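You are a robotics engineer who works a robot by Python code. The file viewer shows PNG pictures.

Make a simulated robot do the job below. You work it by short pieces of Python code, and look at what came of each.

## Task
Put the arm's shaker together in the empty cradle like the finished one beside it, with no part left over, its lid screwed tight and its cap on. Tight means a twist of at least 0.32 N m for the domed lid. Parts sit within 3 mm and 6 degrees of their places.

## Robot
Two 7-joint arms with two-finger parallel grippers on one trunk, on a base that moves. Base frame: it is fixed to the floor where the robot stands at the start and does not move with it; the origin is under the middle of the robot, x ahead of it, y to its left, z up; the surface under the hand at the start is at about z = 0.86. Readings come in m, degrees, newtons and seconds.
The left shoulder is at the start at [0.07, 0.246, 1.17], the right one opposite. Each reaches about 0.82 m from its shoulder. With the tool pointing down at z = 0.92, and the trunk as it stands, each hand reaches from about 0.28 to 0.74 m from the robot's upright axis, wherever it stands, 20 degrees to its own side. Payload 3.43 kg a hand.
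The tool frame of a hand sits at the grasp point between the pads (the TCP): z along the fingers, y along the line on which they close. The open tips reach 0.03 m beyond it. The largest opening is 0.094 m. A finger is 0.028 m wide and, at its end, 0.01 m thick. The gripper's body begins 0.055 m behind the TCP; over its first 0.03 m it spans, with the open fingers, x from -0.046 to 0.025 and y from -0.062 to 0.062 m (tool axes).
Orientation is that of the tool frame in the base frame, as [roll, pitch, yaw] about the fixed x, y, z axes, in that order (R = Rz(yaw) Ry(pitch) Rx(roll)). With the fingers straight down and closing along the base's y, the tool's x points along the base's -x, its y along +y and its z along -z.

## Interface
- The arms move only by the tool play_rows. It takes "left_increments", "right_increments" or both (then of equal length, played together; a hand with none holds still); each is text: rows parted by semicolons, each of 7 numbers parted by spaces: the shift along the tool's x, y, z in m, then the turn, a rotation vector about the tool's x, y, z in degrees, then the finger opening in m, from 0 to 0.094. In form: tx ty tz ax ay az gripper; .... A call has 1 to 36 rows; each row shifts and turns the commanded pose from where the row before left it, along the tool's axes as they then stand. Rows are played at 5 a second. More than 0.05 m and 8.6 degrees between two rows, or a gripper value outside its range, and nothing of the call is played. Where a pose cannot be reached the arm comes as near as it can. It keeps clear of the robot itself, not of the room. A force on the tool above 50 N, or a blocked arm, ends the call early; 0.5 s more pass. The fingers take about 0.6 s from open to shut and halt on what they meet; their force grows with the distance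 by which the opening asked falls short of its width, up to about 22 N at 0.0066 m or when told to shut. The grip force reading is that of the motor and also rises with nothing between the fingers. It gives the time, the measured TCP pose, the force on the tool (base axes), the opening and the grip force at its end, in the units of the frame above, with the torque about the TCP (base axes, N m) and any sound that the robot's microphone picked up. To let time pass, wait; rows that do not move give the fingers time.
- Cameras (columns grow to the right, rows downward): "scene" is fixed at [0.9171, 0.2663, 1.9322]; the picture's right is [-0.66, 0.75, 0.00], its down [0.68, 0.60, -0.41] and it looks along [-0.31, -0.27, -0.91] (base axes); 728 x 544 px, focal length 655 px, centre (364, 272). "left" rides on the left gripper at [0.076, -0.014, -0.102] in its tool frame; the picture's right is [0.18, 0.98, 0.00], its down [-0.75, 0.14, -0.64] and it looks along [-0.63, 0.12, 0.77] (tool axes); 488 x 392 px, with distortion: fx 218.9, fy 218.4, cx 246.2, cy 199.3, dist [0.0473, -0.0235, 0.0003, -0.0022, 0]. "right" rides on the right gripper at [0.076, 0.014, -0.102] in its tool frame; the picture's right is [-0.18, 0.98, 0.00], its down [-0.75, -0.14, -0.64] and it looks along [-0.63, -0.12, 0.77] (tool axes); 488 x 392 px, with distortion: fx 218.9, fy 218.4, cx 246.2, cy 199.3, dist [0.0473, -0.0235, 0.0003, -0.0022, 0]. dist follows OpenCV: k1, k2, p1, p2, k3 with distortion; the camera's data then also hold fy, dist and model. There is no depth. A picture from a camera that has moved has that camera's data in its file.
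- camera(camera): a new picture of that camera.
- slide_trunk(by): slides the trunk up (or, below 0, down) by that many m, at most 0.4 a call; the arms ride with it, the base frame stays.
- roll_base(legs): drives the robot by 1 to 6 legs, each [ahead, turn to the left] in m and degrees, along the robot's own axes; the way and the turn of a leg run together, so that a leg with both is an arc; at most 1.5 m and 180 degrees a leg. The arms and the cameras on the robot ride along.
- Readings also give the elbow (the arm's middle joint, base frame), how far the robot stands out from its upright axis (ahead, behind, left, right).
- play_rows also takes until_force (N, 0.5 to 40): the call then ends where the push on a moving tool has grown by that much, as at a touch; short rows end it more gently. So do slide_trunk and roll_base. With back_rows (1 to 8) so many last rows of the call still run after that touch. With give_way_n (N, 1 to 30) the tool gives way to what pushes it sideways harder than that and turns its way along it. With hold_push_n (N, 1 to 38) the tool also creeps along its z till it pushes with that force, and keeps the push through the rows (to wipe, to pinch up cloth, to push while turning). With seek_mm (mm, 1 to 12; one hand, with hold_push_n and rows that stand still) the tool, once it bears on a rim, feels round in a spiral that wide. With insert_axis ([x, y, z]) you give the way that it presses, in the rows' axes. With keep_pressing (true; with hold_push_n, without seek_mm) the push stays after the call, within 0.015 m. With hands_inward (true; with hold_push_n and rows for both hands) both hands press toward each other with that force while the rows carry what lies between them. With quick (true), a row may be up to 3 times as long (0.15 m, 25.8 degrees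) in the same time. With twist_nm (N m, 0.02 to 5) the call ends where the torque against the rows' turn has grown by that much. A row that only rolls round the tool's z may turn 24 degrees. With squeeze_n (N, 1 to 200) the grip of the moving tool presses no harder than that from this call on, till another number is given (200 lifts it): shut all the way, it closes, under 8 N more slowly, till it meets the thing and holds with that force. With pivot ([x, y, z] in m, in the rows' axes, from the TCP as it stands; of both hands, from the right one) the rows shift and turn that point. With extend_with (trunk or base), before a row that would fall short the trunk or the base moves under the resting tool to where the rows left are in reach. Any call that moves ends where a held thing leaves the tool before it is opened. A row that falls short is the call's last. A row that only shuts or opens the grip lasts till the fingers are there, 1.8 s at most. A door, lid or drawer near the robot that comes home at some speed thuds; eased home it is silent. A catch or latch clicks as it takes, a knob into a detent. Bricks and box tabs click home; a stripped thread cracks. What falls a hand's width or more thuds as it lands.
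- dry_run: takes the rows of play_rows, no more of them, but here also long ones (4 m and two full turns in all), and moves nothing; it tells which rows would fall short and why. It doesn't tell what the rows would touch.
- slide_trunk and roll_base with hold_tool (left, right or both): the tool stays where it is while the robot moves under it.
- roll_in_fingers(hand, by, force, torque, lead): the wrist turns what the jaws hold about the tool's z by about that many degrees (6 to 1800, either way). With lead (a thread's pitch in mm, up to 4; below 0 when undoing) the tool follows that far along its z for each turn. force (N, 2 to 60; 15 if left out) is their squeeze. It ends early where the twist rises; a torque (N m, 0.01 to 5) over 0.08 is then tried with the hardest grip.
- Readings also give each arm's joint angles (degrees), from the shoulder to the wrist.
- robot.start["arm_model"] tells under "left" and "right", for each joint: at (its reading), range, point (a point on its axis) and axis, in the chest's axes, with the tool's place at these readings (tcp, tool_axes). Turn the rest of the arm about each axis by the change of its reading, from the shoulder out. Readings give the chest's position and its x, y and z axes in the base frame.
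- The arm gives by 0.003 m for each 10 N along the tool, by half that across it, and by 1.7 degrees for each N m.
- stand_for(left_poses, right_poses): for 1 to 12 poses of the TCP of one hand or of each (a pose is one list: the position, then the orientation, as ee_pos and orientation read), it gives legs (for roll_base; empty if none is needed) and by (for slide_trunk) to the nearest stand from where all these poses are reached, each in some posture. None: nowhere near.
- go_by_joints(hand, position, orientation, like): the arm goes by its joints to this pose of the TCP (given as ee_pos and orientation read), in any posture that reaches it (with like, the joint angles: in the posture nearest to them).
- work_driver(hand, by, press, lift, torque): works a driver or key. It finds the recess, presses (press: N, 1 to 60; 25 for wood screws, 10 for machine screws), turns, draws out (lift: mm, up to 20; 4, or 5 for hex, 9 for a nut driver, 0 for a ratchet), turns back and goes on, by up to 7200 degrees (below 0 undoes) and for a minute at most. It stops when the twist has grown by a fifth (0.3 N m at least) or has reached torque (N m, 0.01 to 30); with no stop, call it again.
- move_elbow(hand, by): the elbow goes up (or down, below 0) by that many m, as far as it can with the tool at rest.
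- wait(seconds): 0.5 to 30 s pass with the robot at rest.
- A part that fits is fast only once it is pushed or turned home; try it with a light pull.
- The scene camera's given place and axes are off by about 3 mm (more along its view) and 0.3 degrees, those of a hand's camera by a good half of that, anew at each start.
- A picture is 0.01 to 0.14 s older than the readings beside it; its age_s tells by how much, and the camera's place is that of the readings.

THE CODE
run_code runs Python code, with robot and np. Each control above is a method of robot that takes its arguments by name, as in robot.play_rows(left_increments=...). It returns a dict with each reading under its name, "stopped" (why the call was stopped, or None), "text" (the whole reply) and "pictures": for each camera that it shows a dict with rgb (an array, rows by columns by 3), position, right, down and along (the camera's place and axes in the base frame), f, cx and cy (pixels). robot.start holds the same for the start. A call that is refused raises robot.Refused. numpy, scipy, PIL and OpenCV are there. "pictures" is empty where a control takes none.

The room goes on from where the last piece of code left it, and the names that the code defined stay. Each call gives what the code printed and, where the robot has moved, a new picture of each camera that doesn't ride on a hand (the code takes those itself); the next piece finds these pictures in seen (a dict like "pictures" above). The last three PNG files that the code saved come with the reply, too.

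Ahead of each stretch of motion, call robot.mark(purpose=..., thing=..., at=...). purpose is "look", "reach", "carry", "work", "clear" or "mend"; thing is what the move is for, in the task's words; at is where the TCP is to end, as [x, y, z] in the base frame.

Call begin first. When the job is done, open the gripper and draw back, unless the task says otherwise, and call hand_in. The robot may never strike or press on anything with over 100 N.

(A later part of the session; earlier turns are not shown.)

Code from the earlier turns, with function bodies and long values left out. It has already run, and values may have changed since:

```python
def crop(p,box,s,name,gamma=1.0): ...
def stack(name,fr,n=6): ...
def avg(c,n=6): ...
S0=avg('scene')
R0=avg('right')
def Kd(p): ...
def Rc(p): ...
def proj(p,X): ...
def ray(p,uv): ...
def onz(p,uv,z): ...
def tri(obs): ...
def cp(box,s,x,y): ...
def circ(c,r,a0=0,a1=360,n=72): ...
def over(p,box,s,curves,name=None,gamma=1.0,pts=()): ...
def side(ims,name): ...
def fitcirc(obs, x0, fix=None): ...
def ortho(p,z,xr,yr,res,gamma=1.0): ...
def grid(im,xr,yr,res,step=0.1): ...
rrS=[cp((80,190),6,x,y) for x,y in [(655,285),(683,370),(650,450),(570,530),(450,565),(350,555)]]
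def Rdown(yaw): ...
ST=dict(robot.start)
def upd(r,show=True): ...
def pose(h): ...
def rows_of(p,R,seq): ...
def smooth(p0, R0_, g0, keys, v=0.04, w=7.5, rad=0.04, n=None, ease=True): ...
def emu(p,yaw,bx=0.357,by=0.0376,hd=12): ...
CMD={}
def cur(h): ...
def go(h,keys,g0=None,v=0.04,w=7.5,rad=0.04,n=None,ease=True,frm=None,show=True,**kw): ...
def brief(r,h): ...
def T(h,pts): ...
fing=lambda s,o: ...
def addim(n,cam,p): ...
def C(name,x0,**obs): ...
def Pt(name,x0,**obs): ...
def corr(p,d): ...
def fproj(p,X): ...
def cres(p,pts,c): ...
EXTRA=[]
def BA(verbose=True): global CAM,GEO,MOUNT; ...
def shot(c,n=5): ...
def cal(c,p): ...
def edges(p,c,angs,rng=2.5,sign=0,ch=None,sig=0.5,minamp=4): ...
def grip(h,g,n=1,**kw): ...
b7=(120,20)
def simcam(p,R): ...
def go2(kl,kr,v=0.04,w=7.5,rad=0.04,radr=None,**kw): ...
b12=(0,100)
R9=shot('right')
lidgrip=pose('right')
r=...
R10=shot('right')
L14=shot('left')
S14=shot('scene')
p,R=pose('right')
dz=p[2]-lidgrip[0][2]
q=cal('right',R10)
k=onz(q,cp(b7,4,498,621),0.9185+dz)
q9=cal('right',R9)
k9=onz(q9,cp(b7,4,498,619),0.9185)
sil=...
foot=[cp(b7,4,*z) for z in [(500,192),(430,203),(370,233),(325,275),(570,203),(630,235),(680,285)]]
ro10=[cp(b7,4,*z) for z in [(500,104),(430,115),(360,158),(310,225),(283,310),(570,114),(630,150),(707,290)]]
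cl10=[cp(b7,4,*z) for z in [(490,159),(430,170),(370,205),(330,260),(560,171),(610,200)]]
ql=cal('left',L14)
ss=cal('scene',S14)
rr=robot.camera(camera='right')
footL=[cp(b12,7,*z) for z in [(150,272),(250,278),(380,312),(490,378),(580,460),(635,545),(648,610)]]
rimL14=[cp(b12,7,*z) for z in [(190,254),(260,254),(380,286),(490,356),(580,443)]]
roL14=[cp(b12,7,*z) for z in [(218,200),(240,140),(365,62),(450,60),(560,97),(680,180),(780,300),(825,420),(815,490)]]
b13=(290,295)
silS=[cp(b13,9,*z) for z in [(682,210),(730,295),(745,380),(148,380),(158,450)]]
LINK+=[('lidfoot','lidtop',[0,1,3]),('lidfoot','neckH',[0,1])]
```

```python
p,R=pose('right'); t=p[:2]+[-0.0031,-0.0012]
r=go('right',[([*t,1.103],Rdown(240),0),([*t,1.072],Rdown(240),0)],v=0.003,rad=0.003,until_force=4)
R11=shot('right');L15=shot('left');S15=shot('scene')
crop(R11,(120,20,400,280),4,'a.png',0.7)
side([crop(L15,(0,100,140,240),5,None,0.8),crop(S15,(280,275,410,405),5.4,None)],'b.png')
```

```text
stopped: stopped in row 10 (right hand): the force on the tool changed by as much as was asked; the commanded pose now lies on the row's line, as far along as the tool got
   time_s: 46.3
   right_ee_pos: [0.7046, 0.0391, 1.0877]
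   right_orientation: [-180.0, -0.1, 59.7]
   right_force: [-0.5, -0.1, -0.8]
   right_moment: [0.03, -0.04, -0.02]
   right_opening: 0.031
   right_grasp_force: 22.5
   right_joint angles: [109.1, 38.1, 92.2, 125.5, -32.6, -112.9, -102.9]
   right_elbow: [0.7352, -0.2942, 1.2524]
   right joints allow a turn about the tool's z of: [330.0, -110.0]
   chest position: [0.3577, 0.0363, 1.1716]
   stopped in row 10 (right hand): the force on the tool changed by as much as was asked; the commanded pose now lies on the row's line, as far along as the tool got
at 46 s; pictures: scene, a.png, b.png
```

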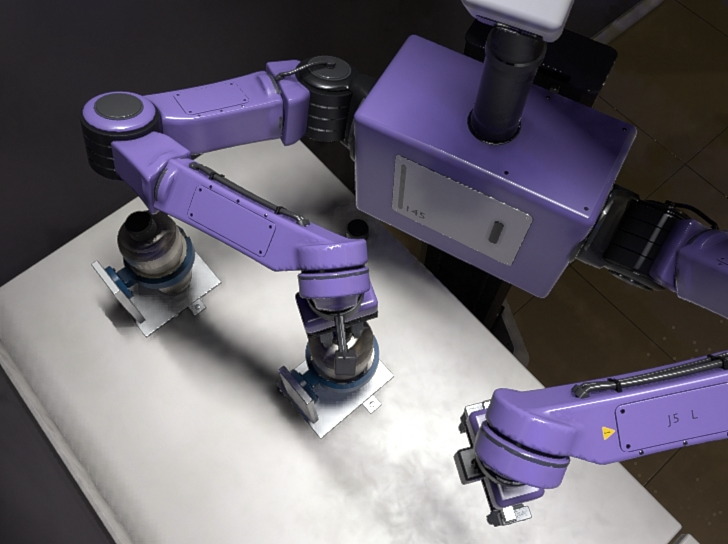

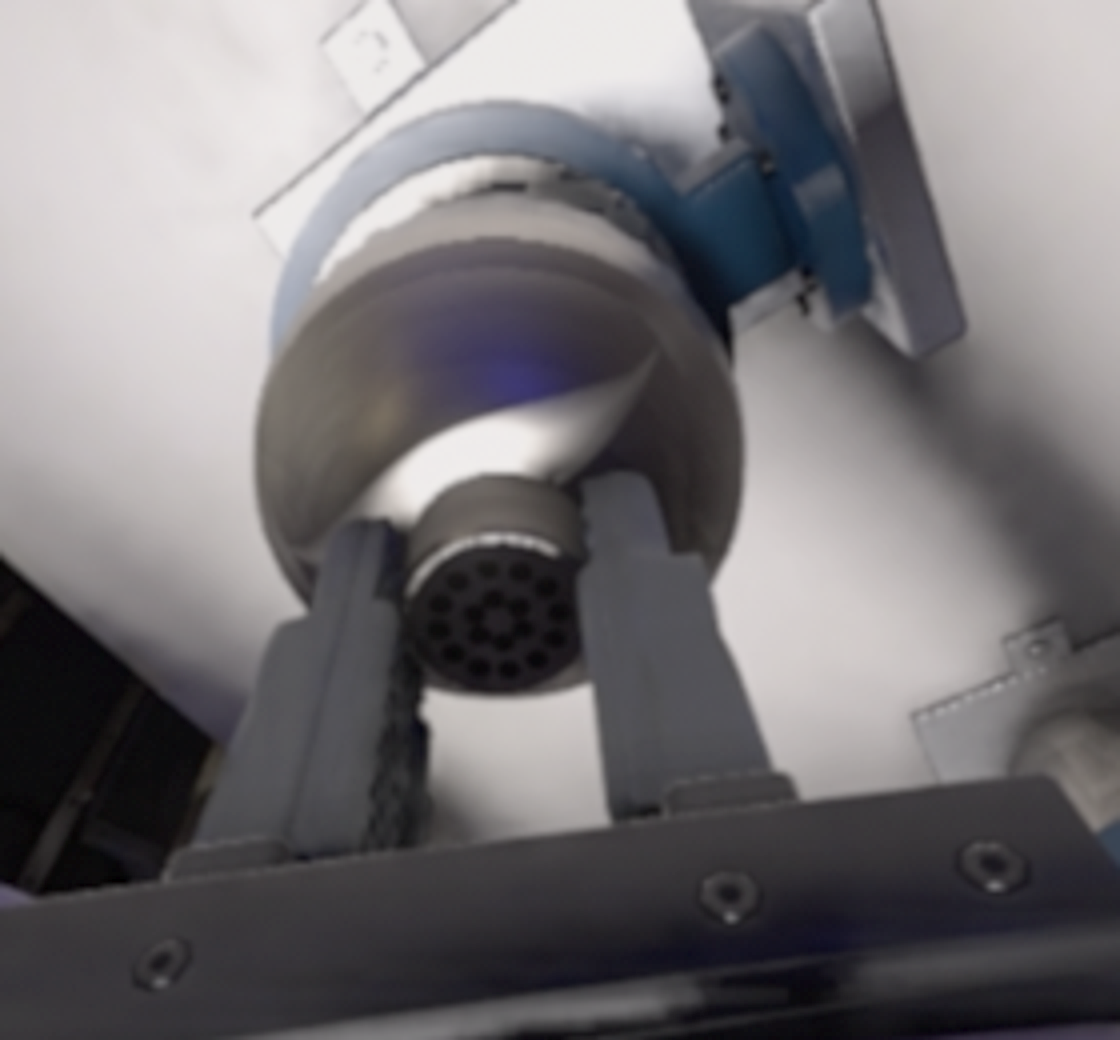

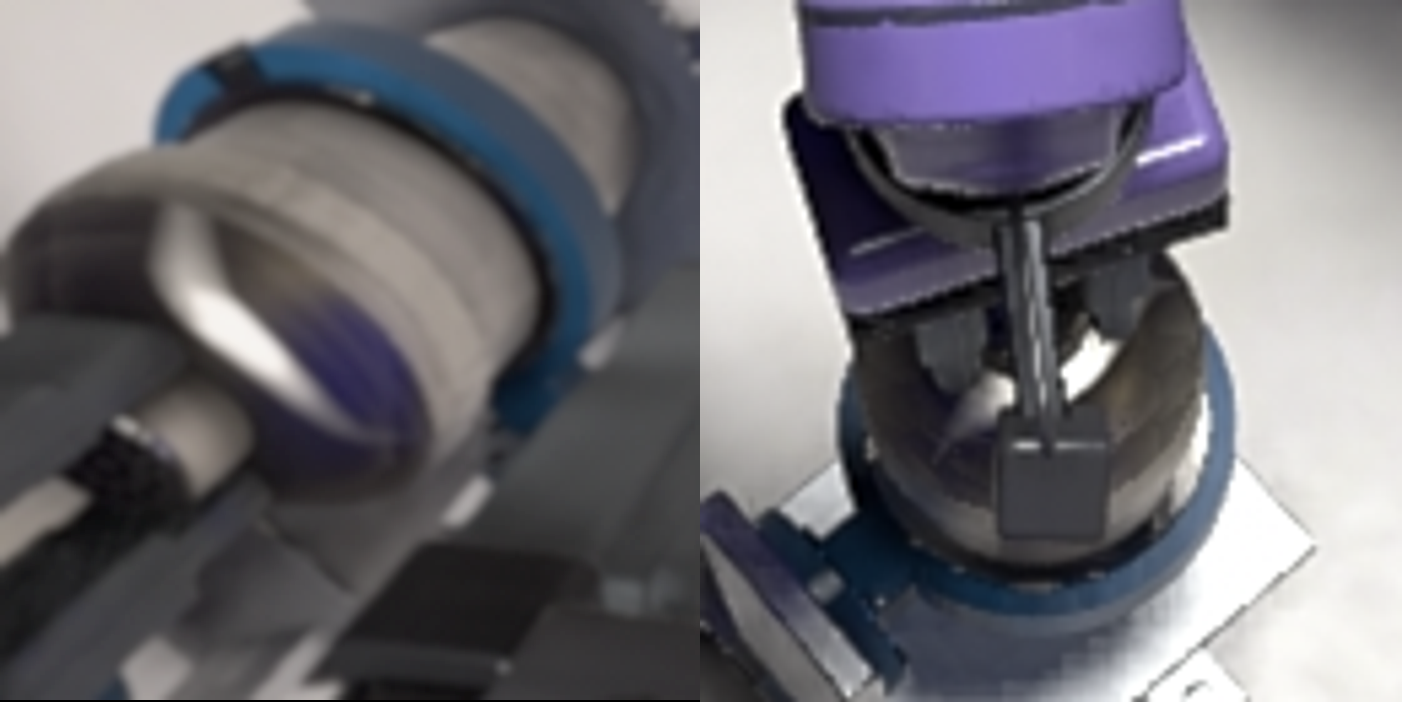

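```python
robot.mark(purpose='work',thing='domed lid',at=[0.706,0.0395,1.082])
steps=[5,9]+[12]*18+[9,7]+[6]*11+[4]
print(sum(steps),len(steps))
rows='; '.join(f'0 0 0 0 0 {a} 0' for a in steps)
r=robot.play_rows(right_increments=rows,hold_push_n=5,twist_nm=0.22); upd(r,False); brief(r,'right')
R12=shot('right');L16=shot('left');S16=shot('scene')
crop(R12,(120,20,400,280),4,'a.png',0.7)
side([crop(L16,(0,100,140,240),5,None,0.8),crop(S16,(280,275,410,405),5.4,None)],'b.png')
```

```text
316 34
stopped: None
   time_s: 53.6
   right_ee_pos: [0.7061, 0.0382, 1.0854]
   right_orientation: [179.9, 0.2, 103.8]
   right_force: [-1.1, -2.2, 4.0]
   right_moment: [-0.01, 0.04, 0.09]
   right_opening: 0.031
   right_grasp_force: 22.1
   right_joint angles: [170.9, 8.0, 38.0, 125.8, 1.4, -61.9, 151.1]
   right_elbow: [0.5478, -0.1973, 1.4523]
   right joints allow a turn about the tool's z of: [20.0, -360.0]
   chest position: [0.3582, 0.0359, 1.1713]
at 54 s; pictures: scene, a.png, b.png
```

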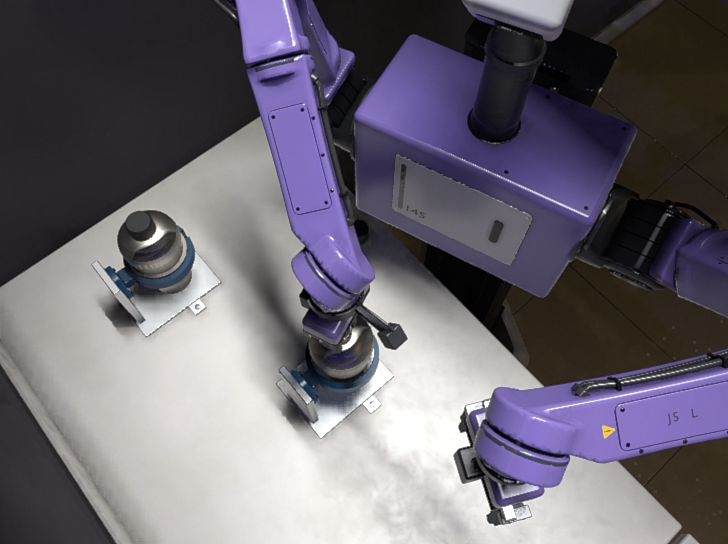

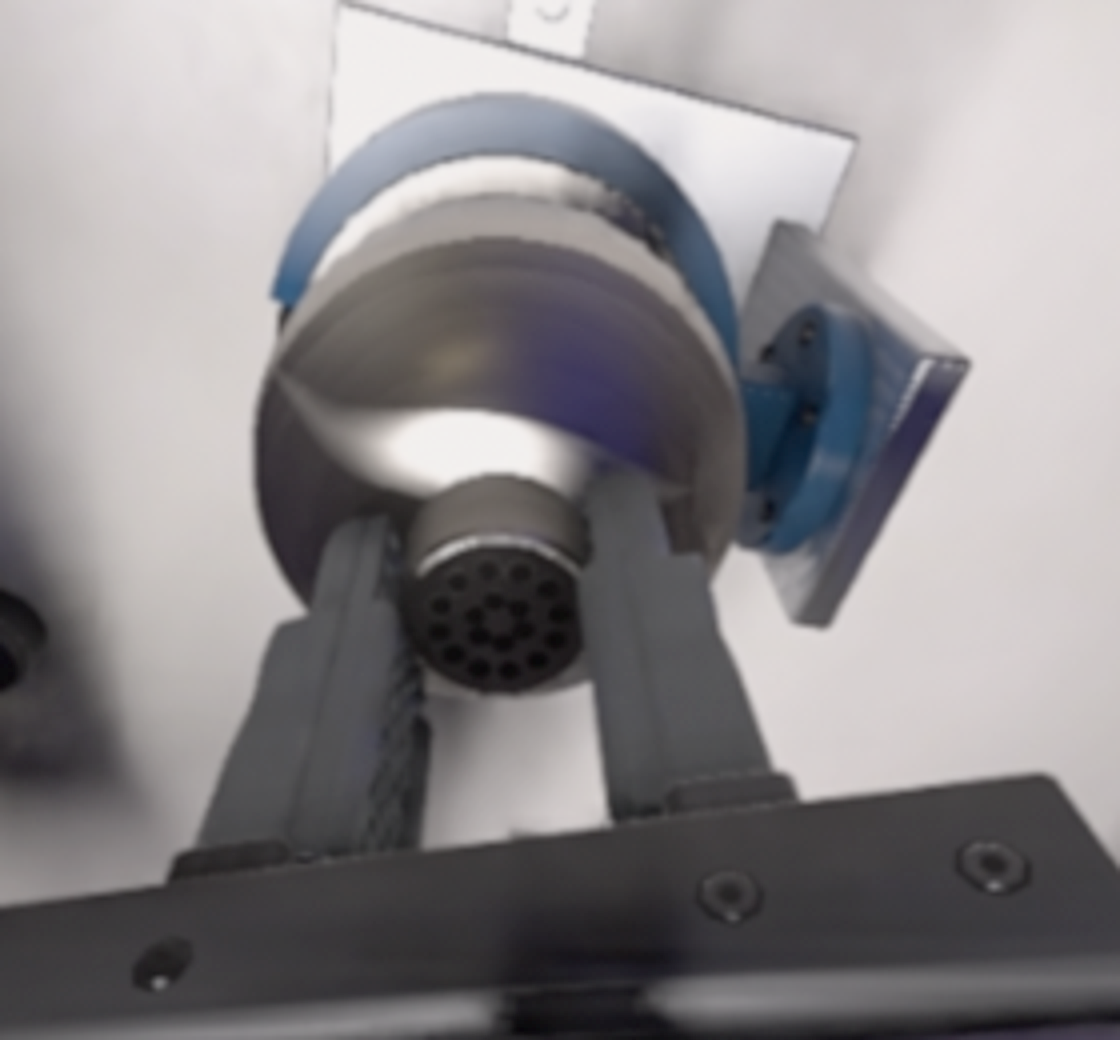

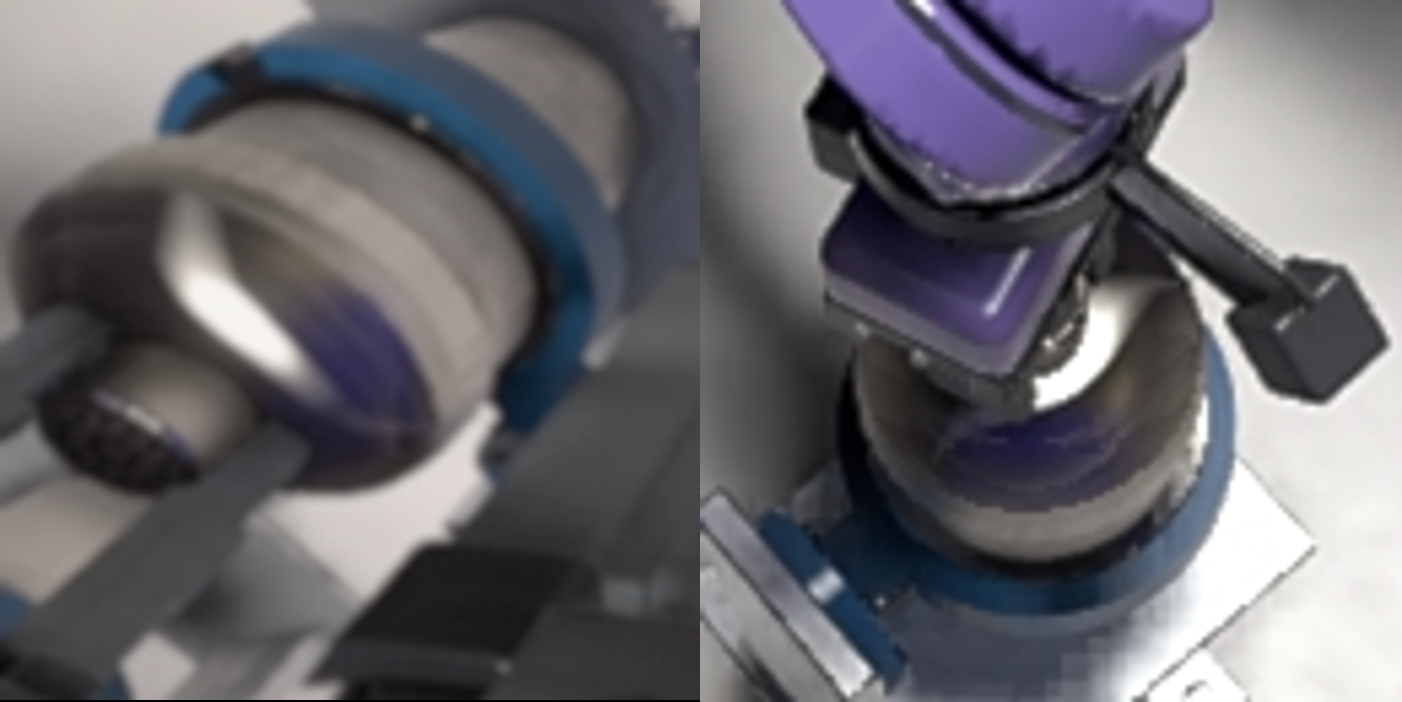

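```python
robot.mark(purpose='work',thing='domed lid',at=[0.706,0.039,1.085])
back=[10,18]+[22]*6+[18,12,6]
rows='0 0 -0.002 0 0 0 0.043; 0 0 0 0 0 0 0.043; '+'; '.join(f'0 0 0 0 0 {-a} 0.043' for a in back)
r=robot.play_rows(right_increments=rows); CMD['rightg']=0.043; upd(r,False); brief(r,'right')
R13=shot('right'); q=cal('right',R13)
p,R=pose('right')
over(q,(120,20,400,280),4,[circ([p[0],p[1],1.0854-0.014],.0155),T('right',fing(1,0.043)),T('right',fing(-1,0.043))],'a.png',0.7)
```

```text
stopped: None
   time_s: 56.7
   right_ee_pos: [0.7056, 0.0401, 1.0841]
   right_orientation: [179.9, 0.1, -59.9]
   right_force: [0.0, 0.5, 0.0]
   right_moment: [-0.02, 0.02, -0.03]
   right_opening: 0.0427
   right_grasp_force: 0.1
   right_joint angles: [121.5, 37.3, 80.2, 125.5, -32.5, -101.2, 7.6]
   right_elbow: [0.7201, -0.2947, 1.2966]
   right joints allow a turn about the tool's z of: [210.0, -230.0]
   chest position: [0.3586, 0.0362, 1.1714]
at 57 s; pictures: scene, a.png
```

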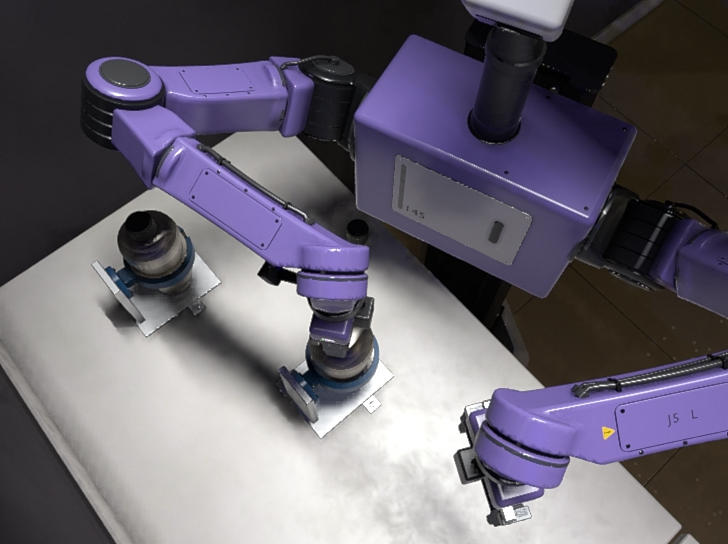

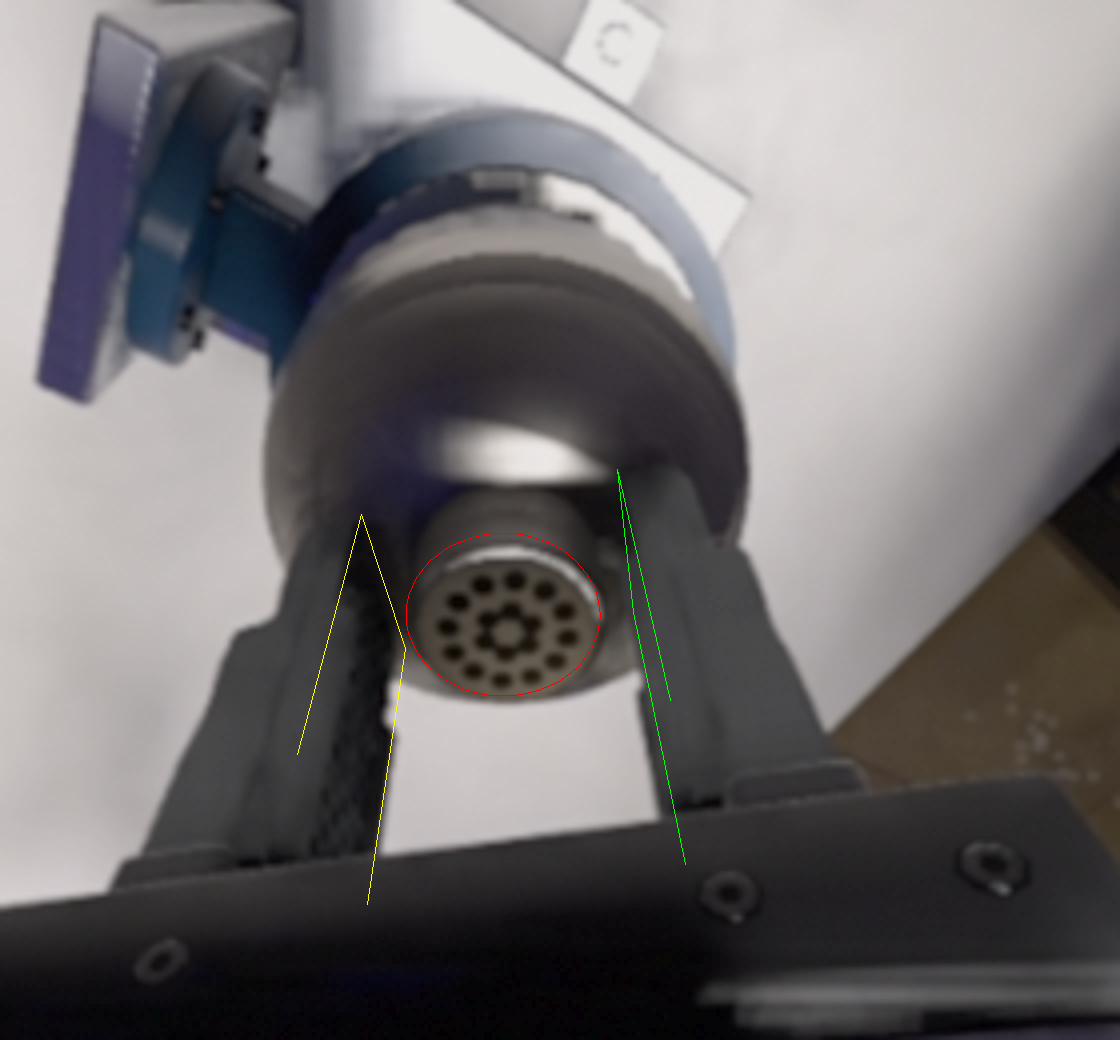

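```python
r=robot.play_rows(right_increments='-0.0015 0.0015 0.0008 0 0 0 0.038; 0 0 0 0 0 0 0'); CMD['rightg']=0; upd(r,False); brief(r,'right')
R14=shot('right')
steps=[3]+[5.5]*35
rows='; '.join(f'0 0 0 0 0 {a} 0' for a in steps)
r=robot.play_rows(right_increments=rows,hold_push_n=4,twist_nm=0.40); upd(r,False); brief(r,'right')
R15=shot('right');L17=shot('left');S17=shot('scene')
side([crop(R14,(160,30,330,220),4,None,0.7),crop(R15,(160,30,330,220),4,None,0.7)],'a.png')
side([crop(L17,(0,100,140,240),5,None,0.8),crop(S17,(280,275,410,405),5.4,None)],'b.png')
```

```text
stopped: None
   time_s: 57.4
   right_ee_pos: [0.7054, 0.0399, 1.0854]
   right_orientation: [-179.9, 0.0, -59.9]
   right_force: [3.1, -1.0, -0.1]
   right_moment: [0.04, -0.16, 0.03]
   right_opening: 0.0311
   right_grasp_force: 21.5
   right_joint angles: [121.7, 37.2, 80.3, 125.9, -32.7, -100.9, 7.9]
   right_elbow: [0.7176, -0.2946, 1.2975]
   right joints allow a turn about the tool's z of: [210.0, -230.0]
   chest position: [0.3602, 0.0358, 1.1699]
stopped: None
   time_s: 65.2
   right_ee_pos: [0.7052, 0.0391, 1.0826]
   right_orientation: [-180.0, 0.3, 104.6]
   right_force: [1.8, -0.2, 5.6]
   right_moment: [-0.01, 0.09, 0.1]
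   right_opening: 0.0311
   right_grasp_force: 22.1
   right_joint angles: [170.8, 7.6, 38.2, 125.8, 1.6, -61.5, 150.2]
   right_elbow: [0.5482, -0.195, 1.4542]
   right joints allow a turn about the tool's z of: [20.0, -360.0]
   chest position: [0.3594, 0.0377, 1.1716]
at 65 s; pictures: scene, a.png, b.png
```

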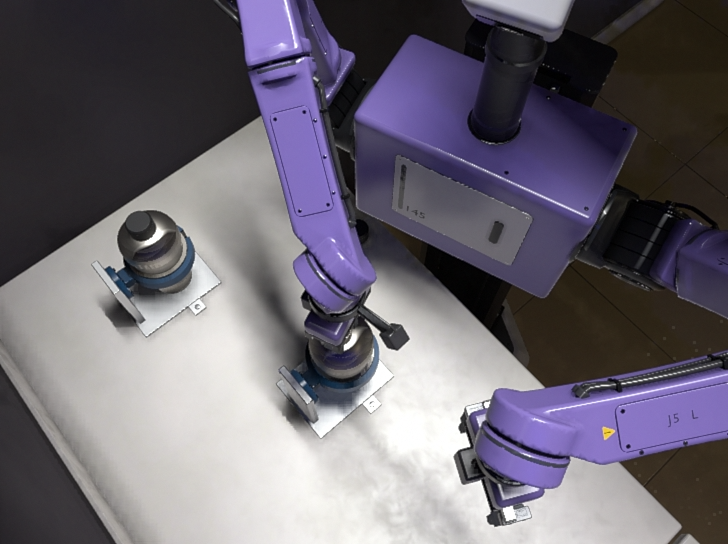

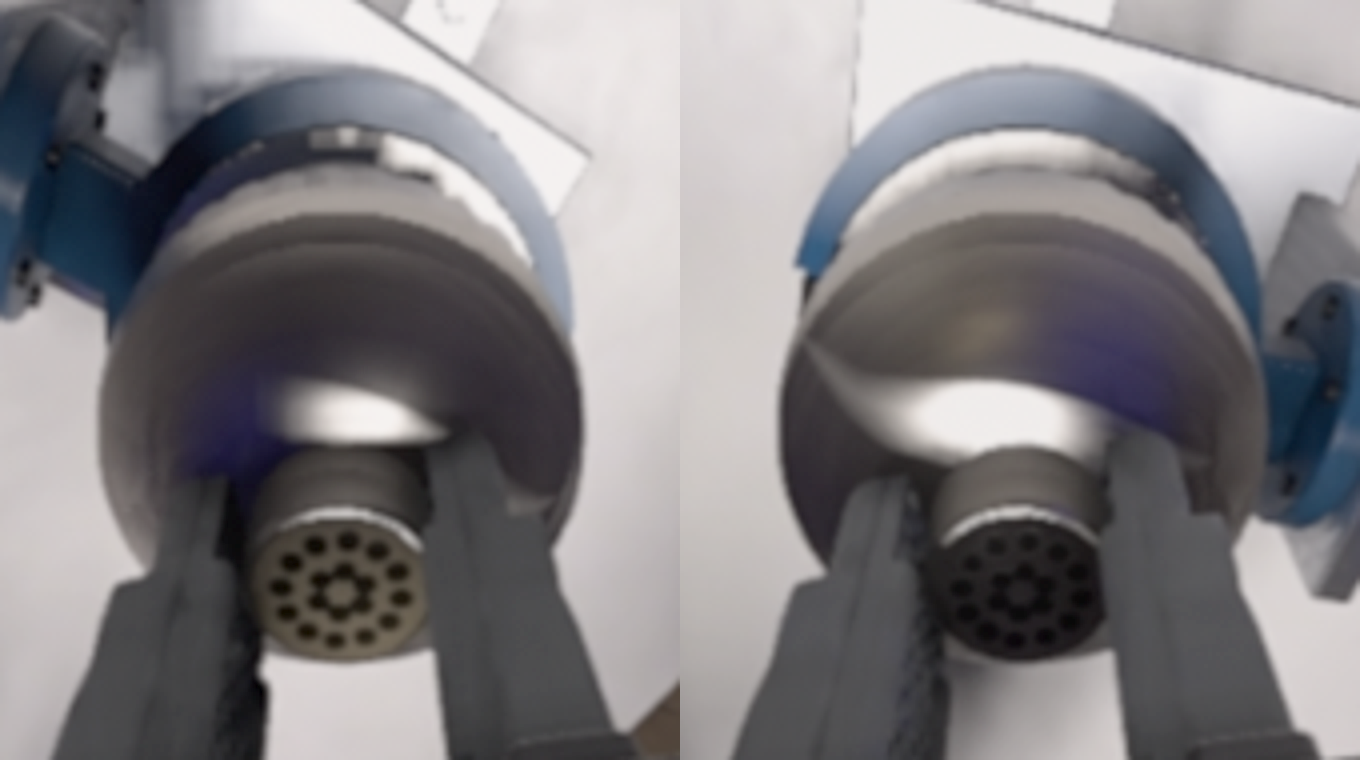

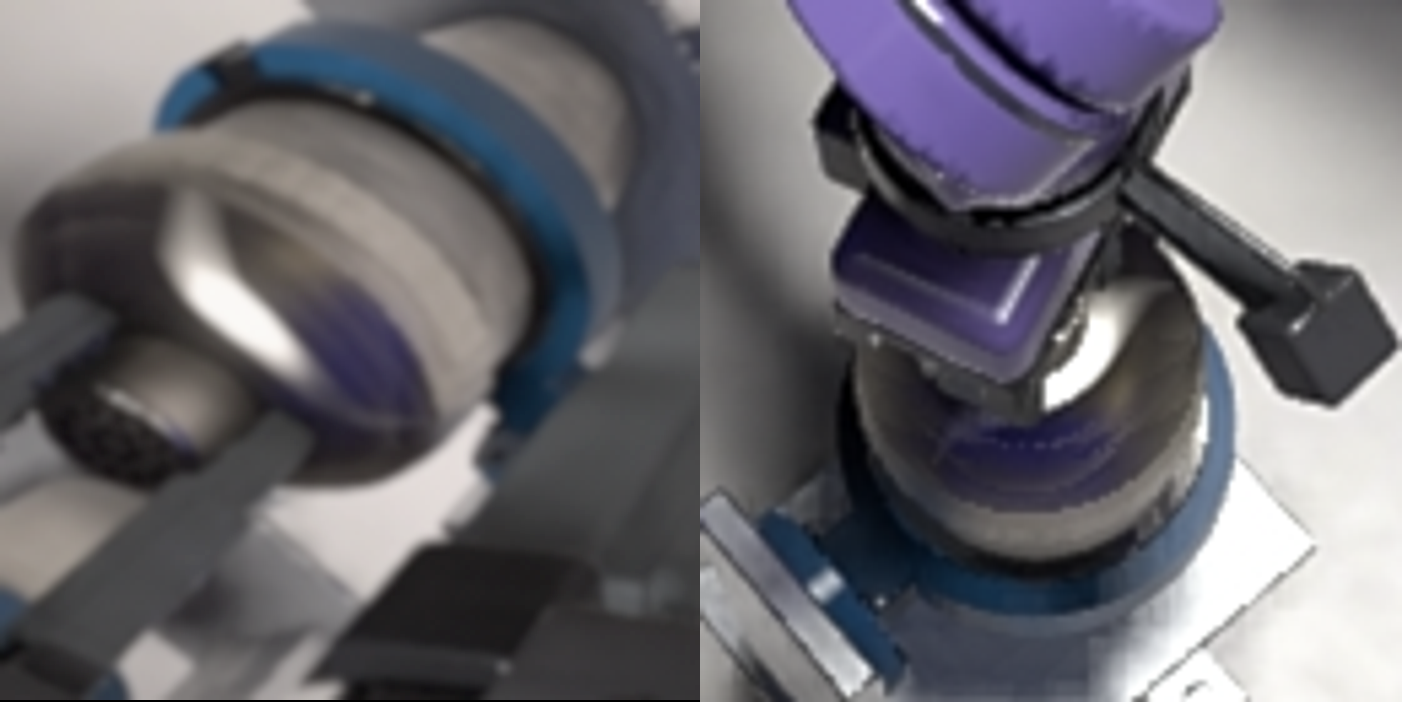

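```python
ss=cal('scene',S17)
rc=GEO['ringO'][:2]+GEO['rtab'][:2]-GEO['tab'][:2]; print(rc)
print(fitcirc([(cal('scene',S0),rrS)],[.78,-0.31,0.97,0.0567],[2,3]))
cc=GEO['ringO'][:2]
over(ss,(105,200,205,300),9,[circ([*rc,0.97],.0567,-20,170),circ([*rc,1.005],.047,-20,170),circ([*rc,1.024],.047,-20,170),circ([*rc,1.072],.0195)],'a.png',0.8)
over(ss,(292,305,392,405),9,[circ([*cc,0.97],.0567,-40,150),circ([*cc,1.005],.047,-40,150),circ([*cc,1.024],.047,-40,150)],'b.png',0.8)
q=cal('right',R0)
over(q,(205,155,275,240),11,[circ([*rc,0.97],.0567,90,270),circ([*rc,1.005],.047,90,270),circ([*rc,1.024],.047),circ([*rc,1.072],.0195)],'c.png',0.8)
```

```text
[ 0.7778 -0.3046]
(array([ 0.778 , -0.3038,  0.97  ,  0.0567]), np.float64(1.12518254245554))
at 65 s; pictures: a.png, b.png, c.png
```

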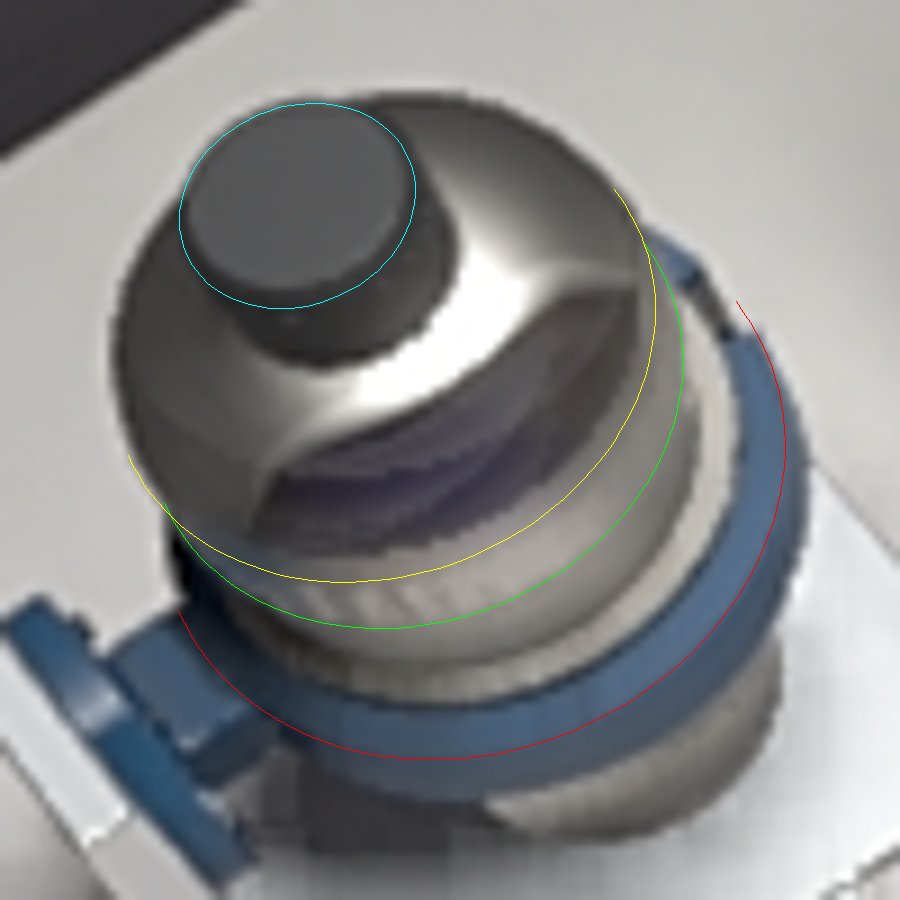

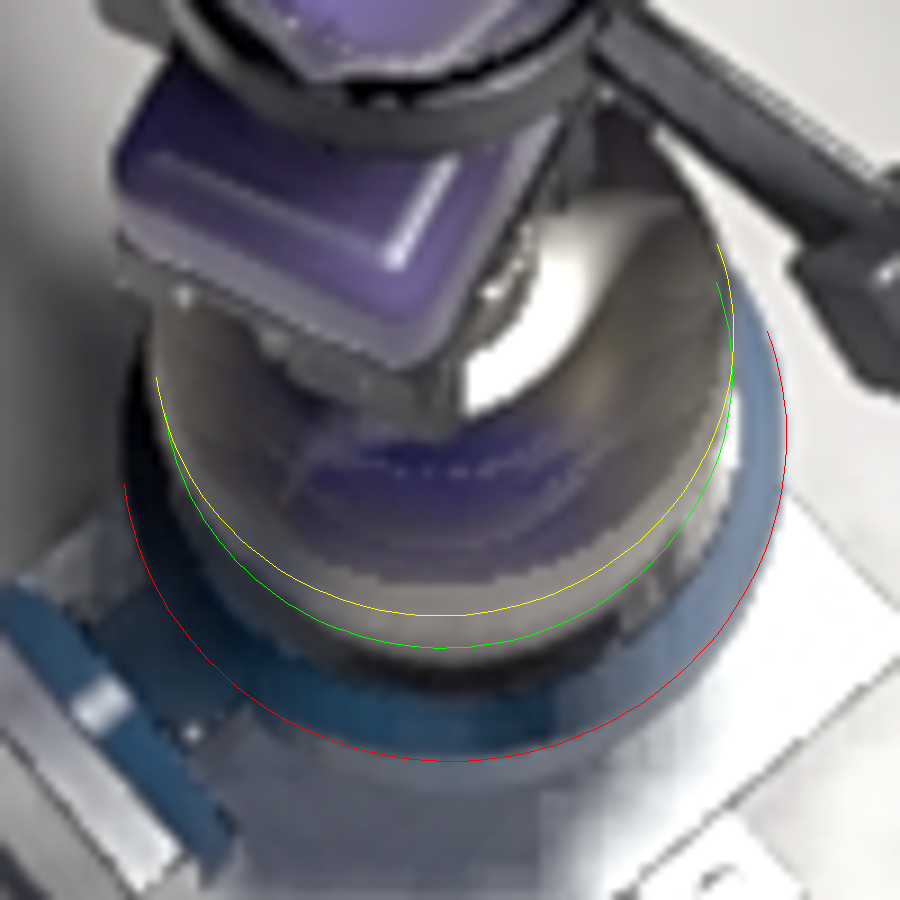

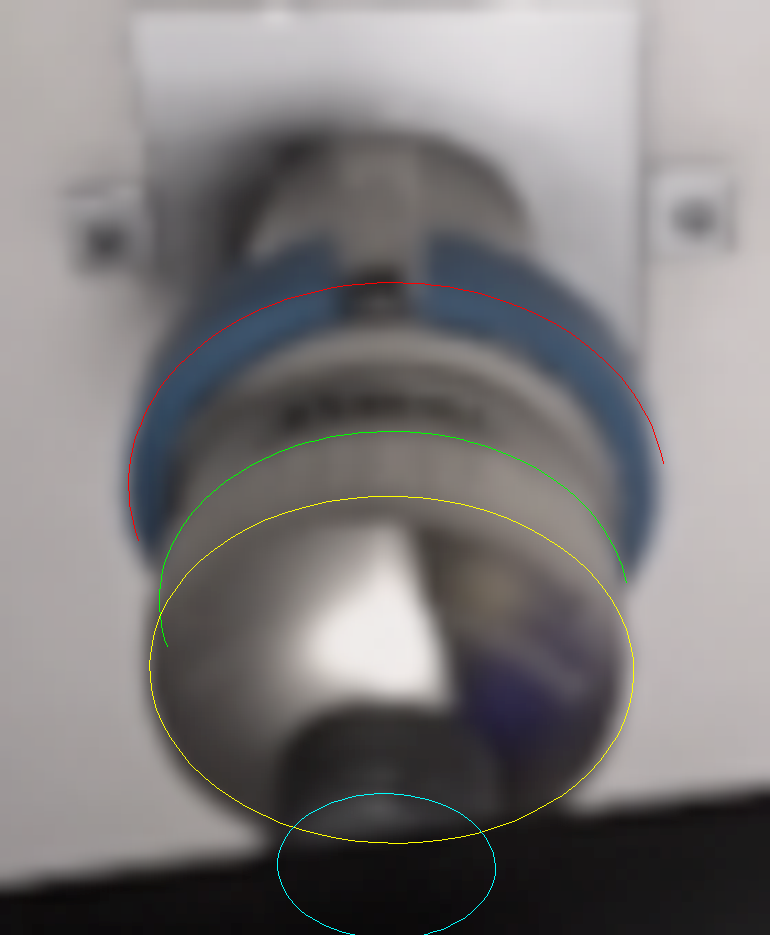

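```python
back=[10,18]+[22]*9+[18,12,6]; print(sum(back))
rows='0 0 -0.002 0 0 0 0.043; 0 0 0 0 0 0 0.043; '+'; '.join(f'0 0 0 0 0 {-a} 0.043' for a in back)
r=robot.play_rows(right_increments=rows); CMD['rightg']=0.043; upd(r,False); brief(r,'right')
R16=shot('right')
side([crop(R15,(160,30,330,220),4,None,0.7),crop(R16,(160,30,330,220),4,None,0.7)],'a.png')
```

```text
262
stopped: None
   time_s: 68.9
   right_ee_pos: [0.7041, 0.0397, 1.0842]
   right_orientation: [-179.9, 0.0, 6.7]
   right_force: [-0.5, -1.1, -0.6]
   right_moment: [-0.03, 0.01, 0.02]
   right_opening: 0.0428
   right_grasp_force: 0.1
   right_joint angles: [107.2, 37.9, 93.2, 125.8, -33.4, -113.8, -48.6]
   right_elbow: [0.7378, -0.294, 1.2448]
   right joints allow a turn about the tool's z of: [280.0, -160.0]
   chest position: [0.3585, 0.0365, 1.1718]
at 69 s; pictures: scene, a.png
```

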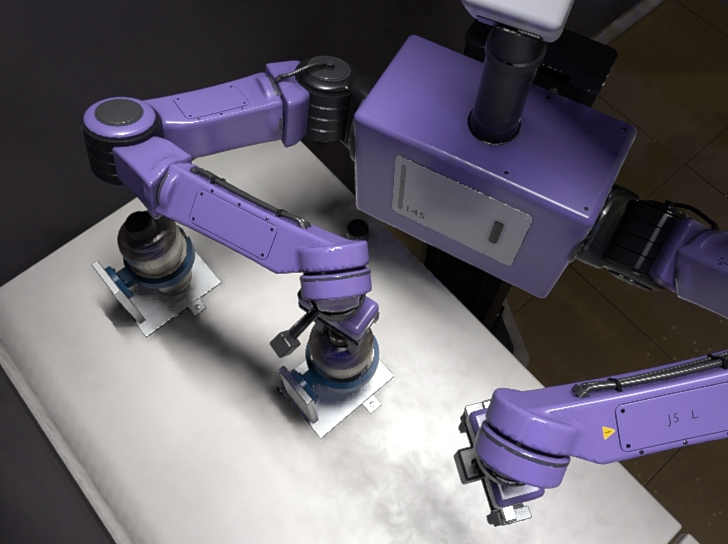

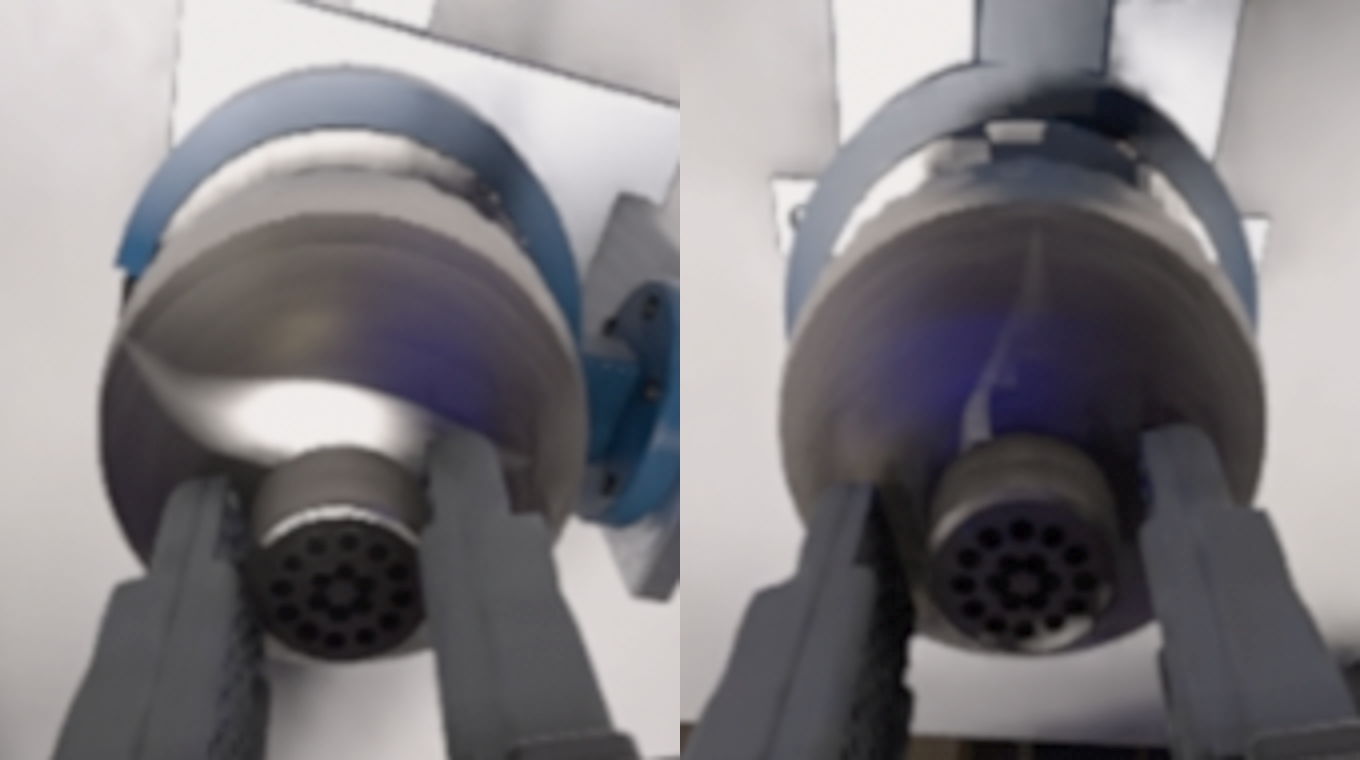

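```python
r=robot.play_rows(right_increments='0 0.0003 0.001 0 0 0 0.038; 0 0 0 0 0 0 0'); CMD['rightg']=0; upd(r,False); brief(r,'right')
R17=shot('right')
steps=[4]+[7.3]*35
rows='; '.join(f'0 0 0 0 0 {a} 0' for a in steps)
r=robot.play_rows(right_increments=rows,hold_push_n=4,twist_nm=0.40); upd(r,False); brief(r,'right')
R18=shot('right');L18=shot('left');S18=shot('scene')
side([crop(R17,(160,30,330,220),4,None,0.7),crop(R18,(160,30,330,220),4,None,0.7)],'a.png')
side([crop(L18,(0,100,140,240),5,None,0.8),crop(S18,(280,275,410,405),5.4,None)],'b.png')
```

```text
stopped: None
   time_s: 69.5
   right_ee_pos: [0.704, 0.0392, 1.0841]
   right_orientation: [-179.8, 0.0, 6.7]
   right_force: [0.2, 0.0, 2.2]
   right_moment: [0.02, 0.0, -0.01]
   right_opening: 0.0309
   right_grasp_force: 21.8
   right_joint angles: [107.2, 38.0, 93.2, 125.9, -33.5, -113.6, -48.7]
   right_elbow: [0.7392, -0.2975, 1.2446]
   right joints allow a turn about the tool's z of: [280.0, -160.0]
   chest position: [0.3582, 0.0361, 1.1719]
stopped: stopped in row 30 (right hand): the torque grew by the amount asked; the commanded pose is now the measured one
   time_s: 76.1
   right_ee_pos: [0.7043, 0.0388, 1.0798]
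   right_orientation: [179.9, 0.2, 159.5]
   right_force: [-0.8, 1.3, 1.8]
   right_moment: [-0.05, 0.04, -0.08]
   right_opening: 0.0309
   right_grasp_force: 22.5
   right_joint angles: [164.1, 15.3, 43.2, 126.1, -9.4, -65.0, 106.8]
   right_elbow: [0.5861, -0.2262, 1.4358]
   right joints allow a turn about the tool's z of: [70.0, -360.0]
   chest position: [0.3585, 0.0365, 1.1717]
   stopped in row 30 (right hand): the torque grew by the amount asked; the commanded pose is now the measured one
at 76 s; pictures: scene, a.png, b.png
```

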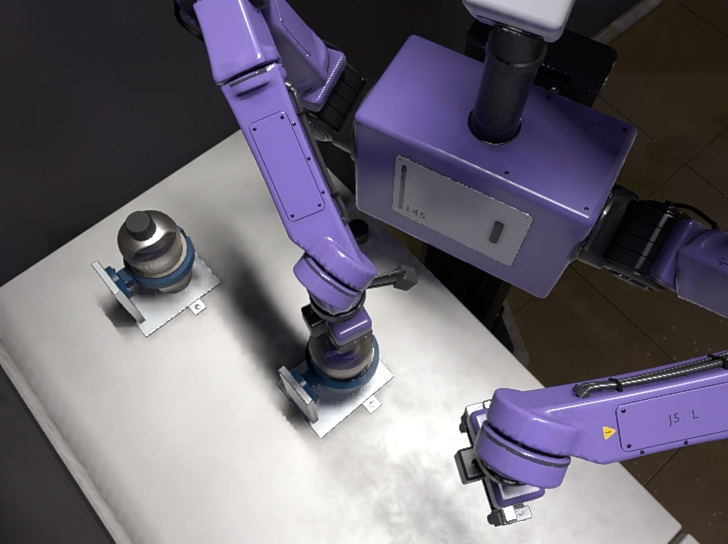

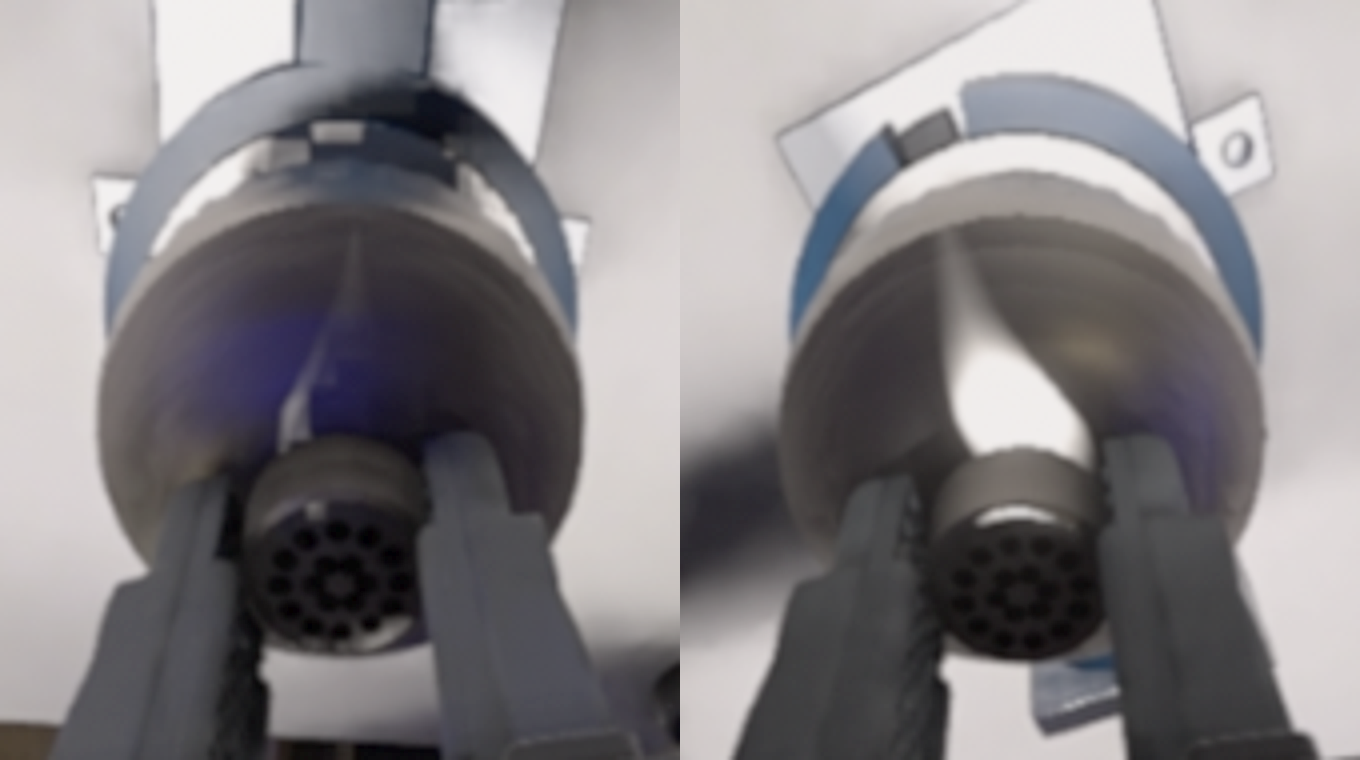

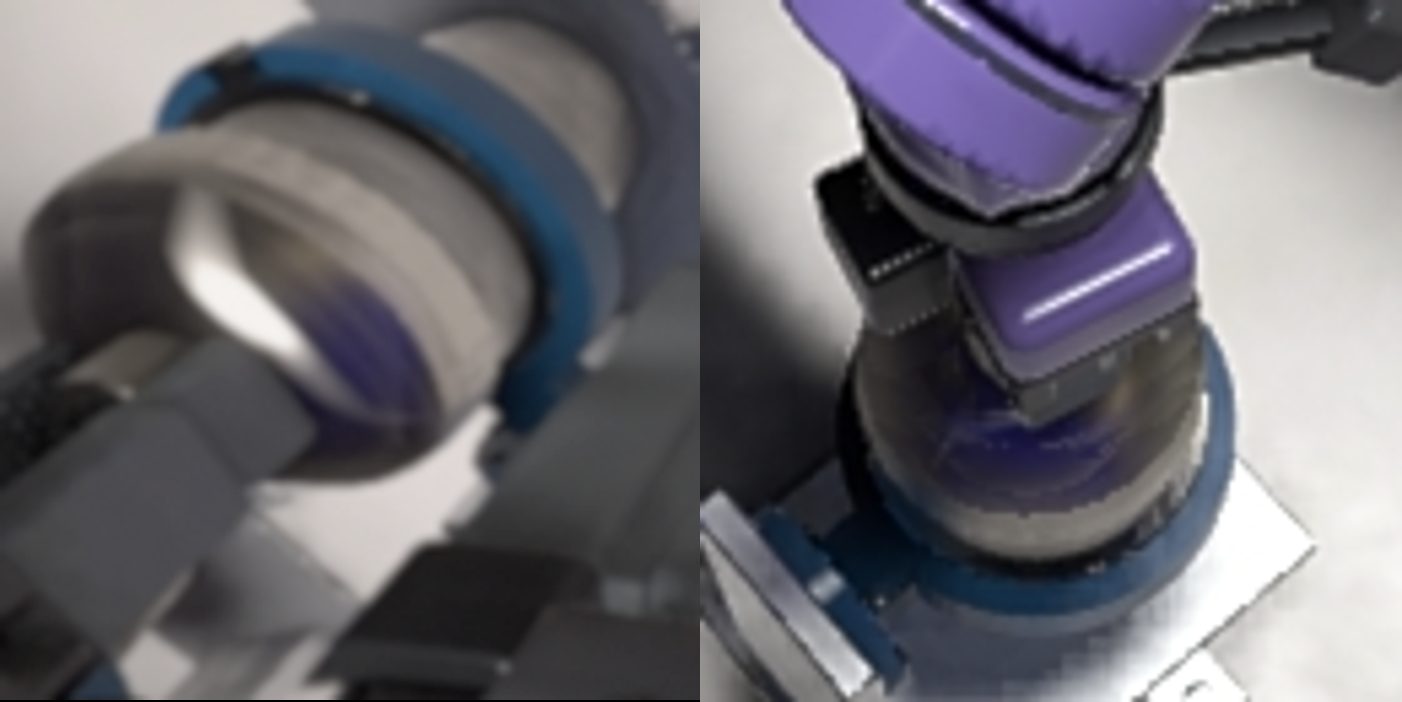

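```python
rows='; '.join(['0 0 0 0 0 0.8 0']*10)
r=robot.play_rows(right_increments=rows,twist_nm=0.47); upd(r,False); brief(r,'right')
R19=shot('right')
side([crop(R18,(205,135,285,205),8,None,0.5),crop(R19,(205,135,285,205),8,None,0.5)],'a.png')
```

```text
stopped: None
   time_s: 78.9
   right_ee_pos: [0.7047, 0.0387, 1.0798]
   right_orientation: [179.9, 0.4, 153.0]
   right_force: [0.9, 1.8, 0.3]
   right_moment: [0.03, 0.0, 0.32]
   right_opening: 0.031
   right_grasp_force: 22.2
   right_joint angles: [157.0, 22.0, 49.0, 126.2, -17.9, -70.6, 123.7]
   right_elbow: [0.621, -0.2516, 1.4172]
   right joints allow a turn about the tool's z of: [60.0, -360.0]
   chest position: [0.3586, 0.0368, 1.1713]
at 79 s; pictures: scene, a.png
```

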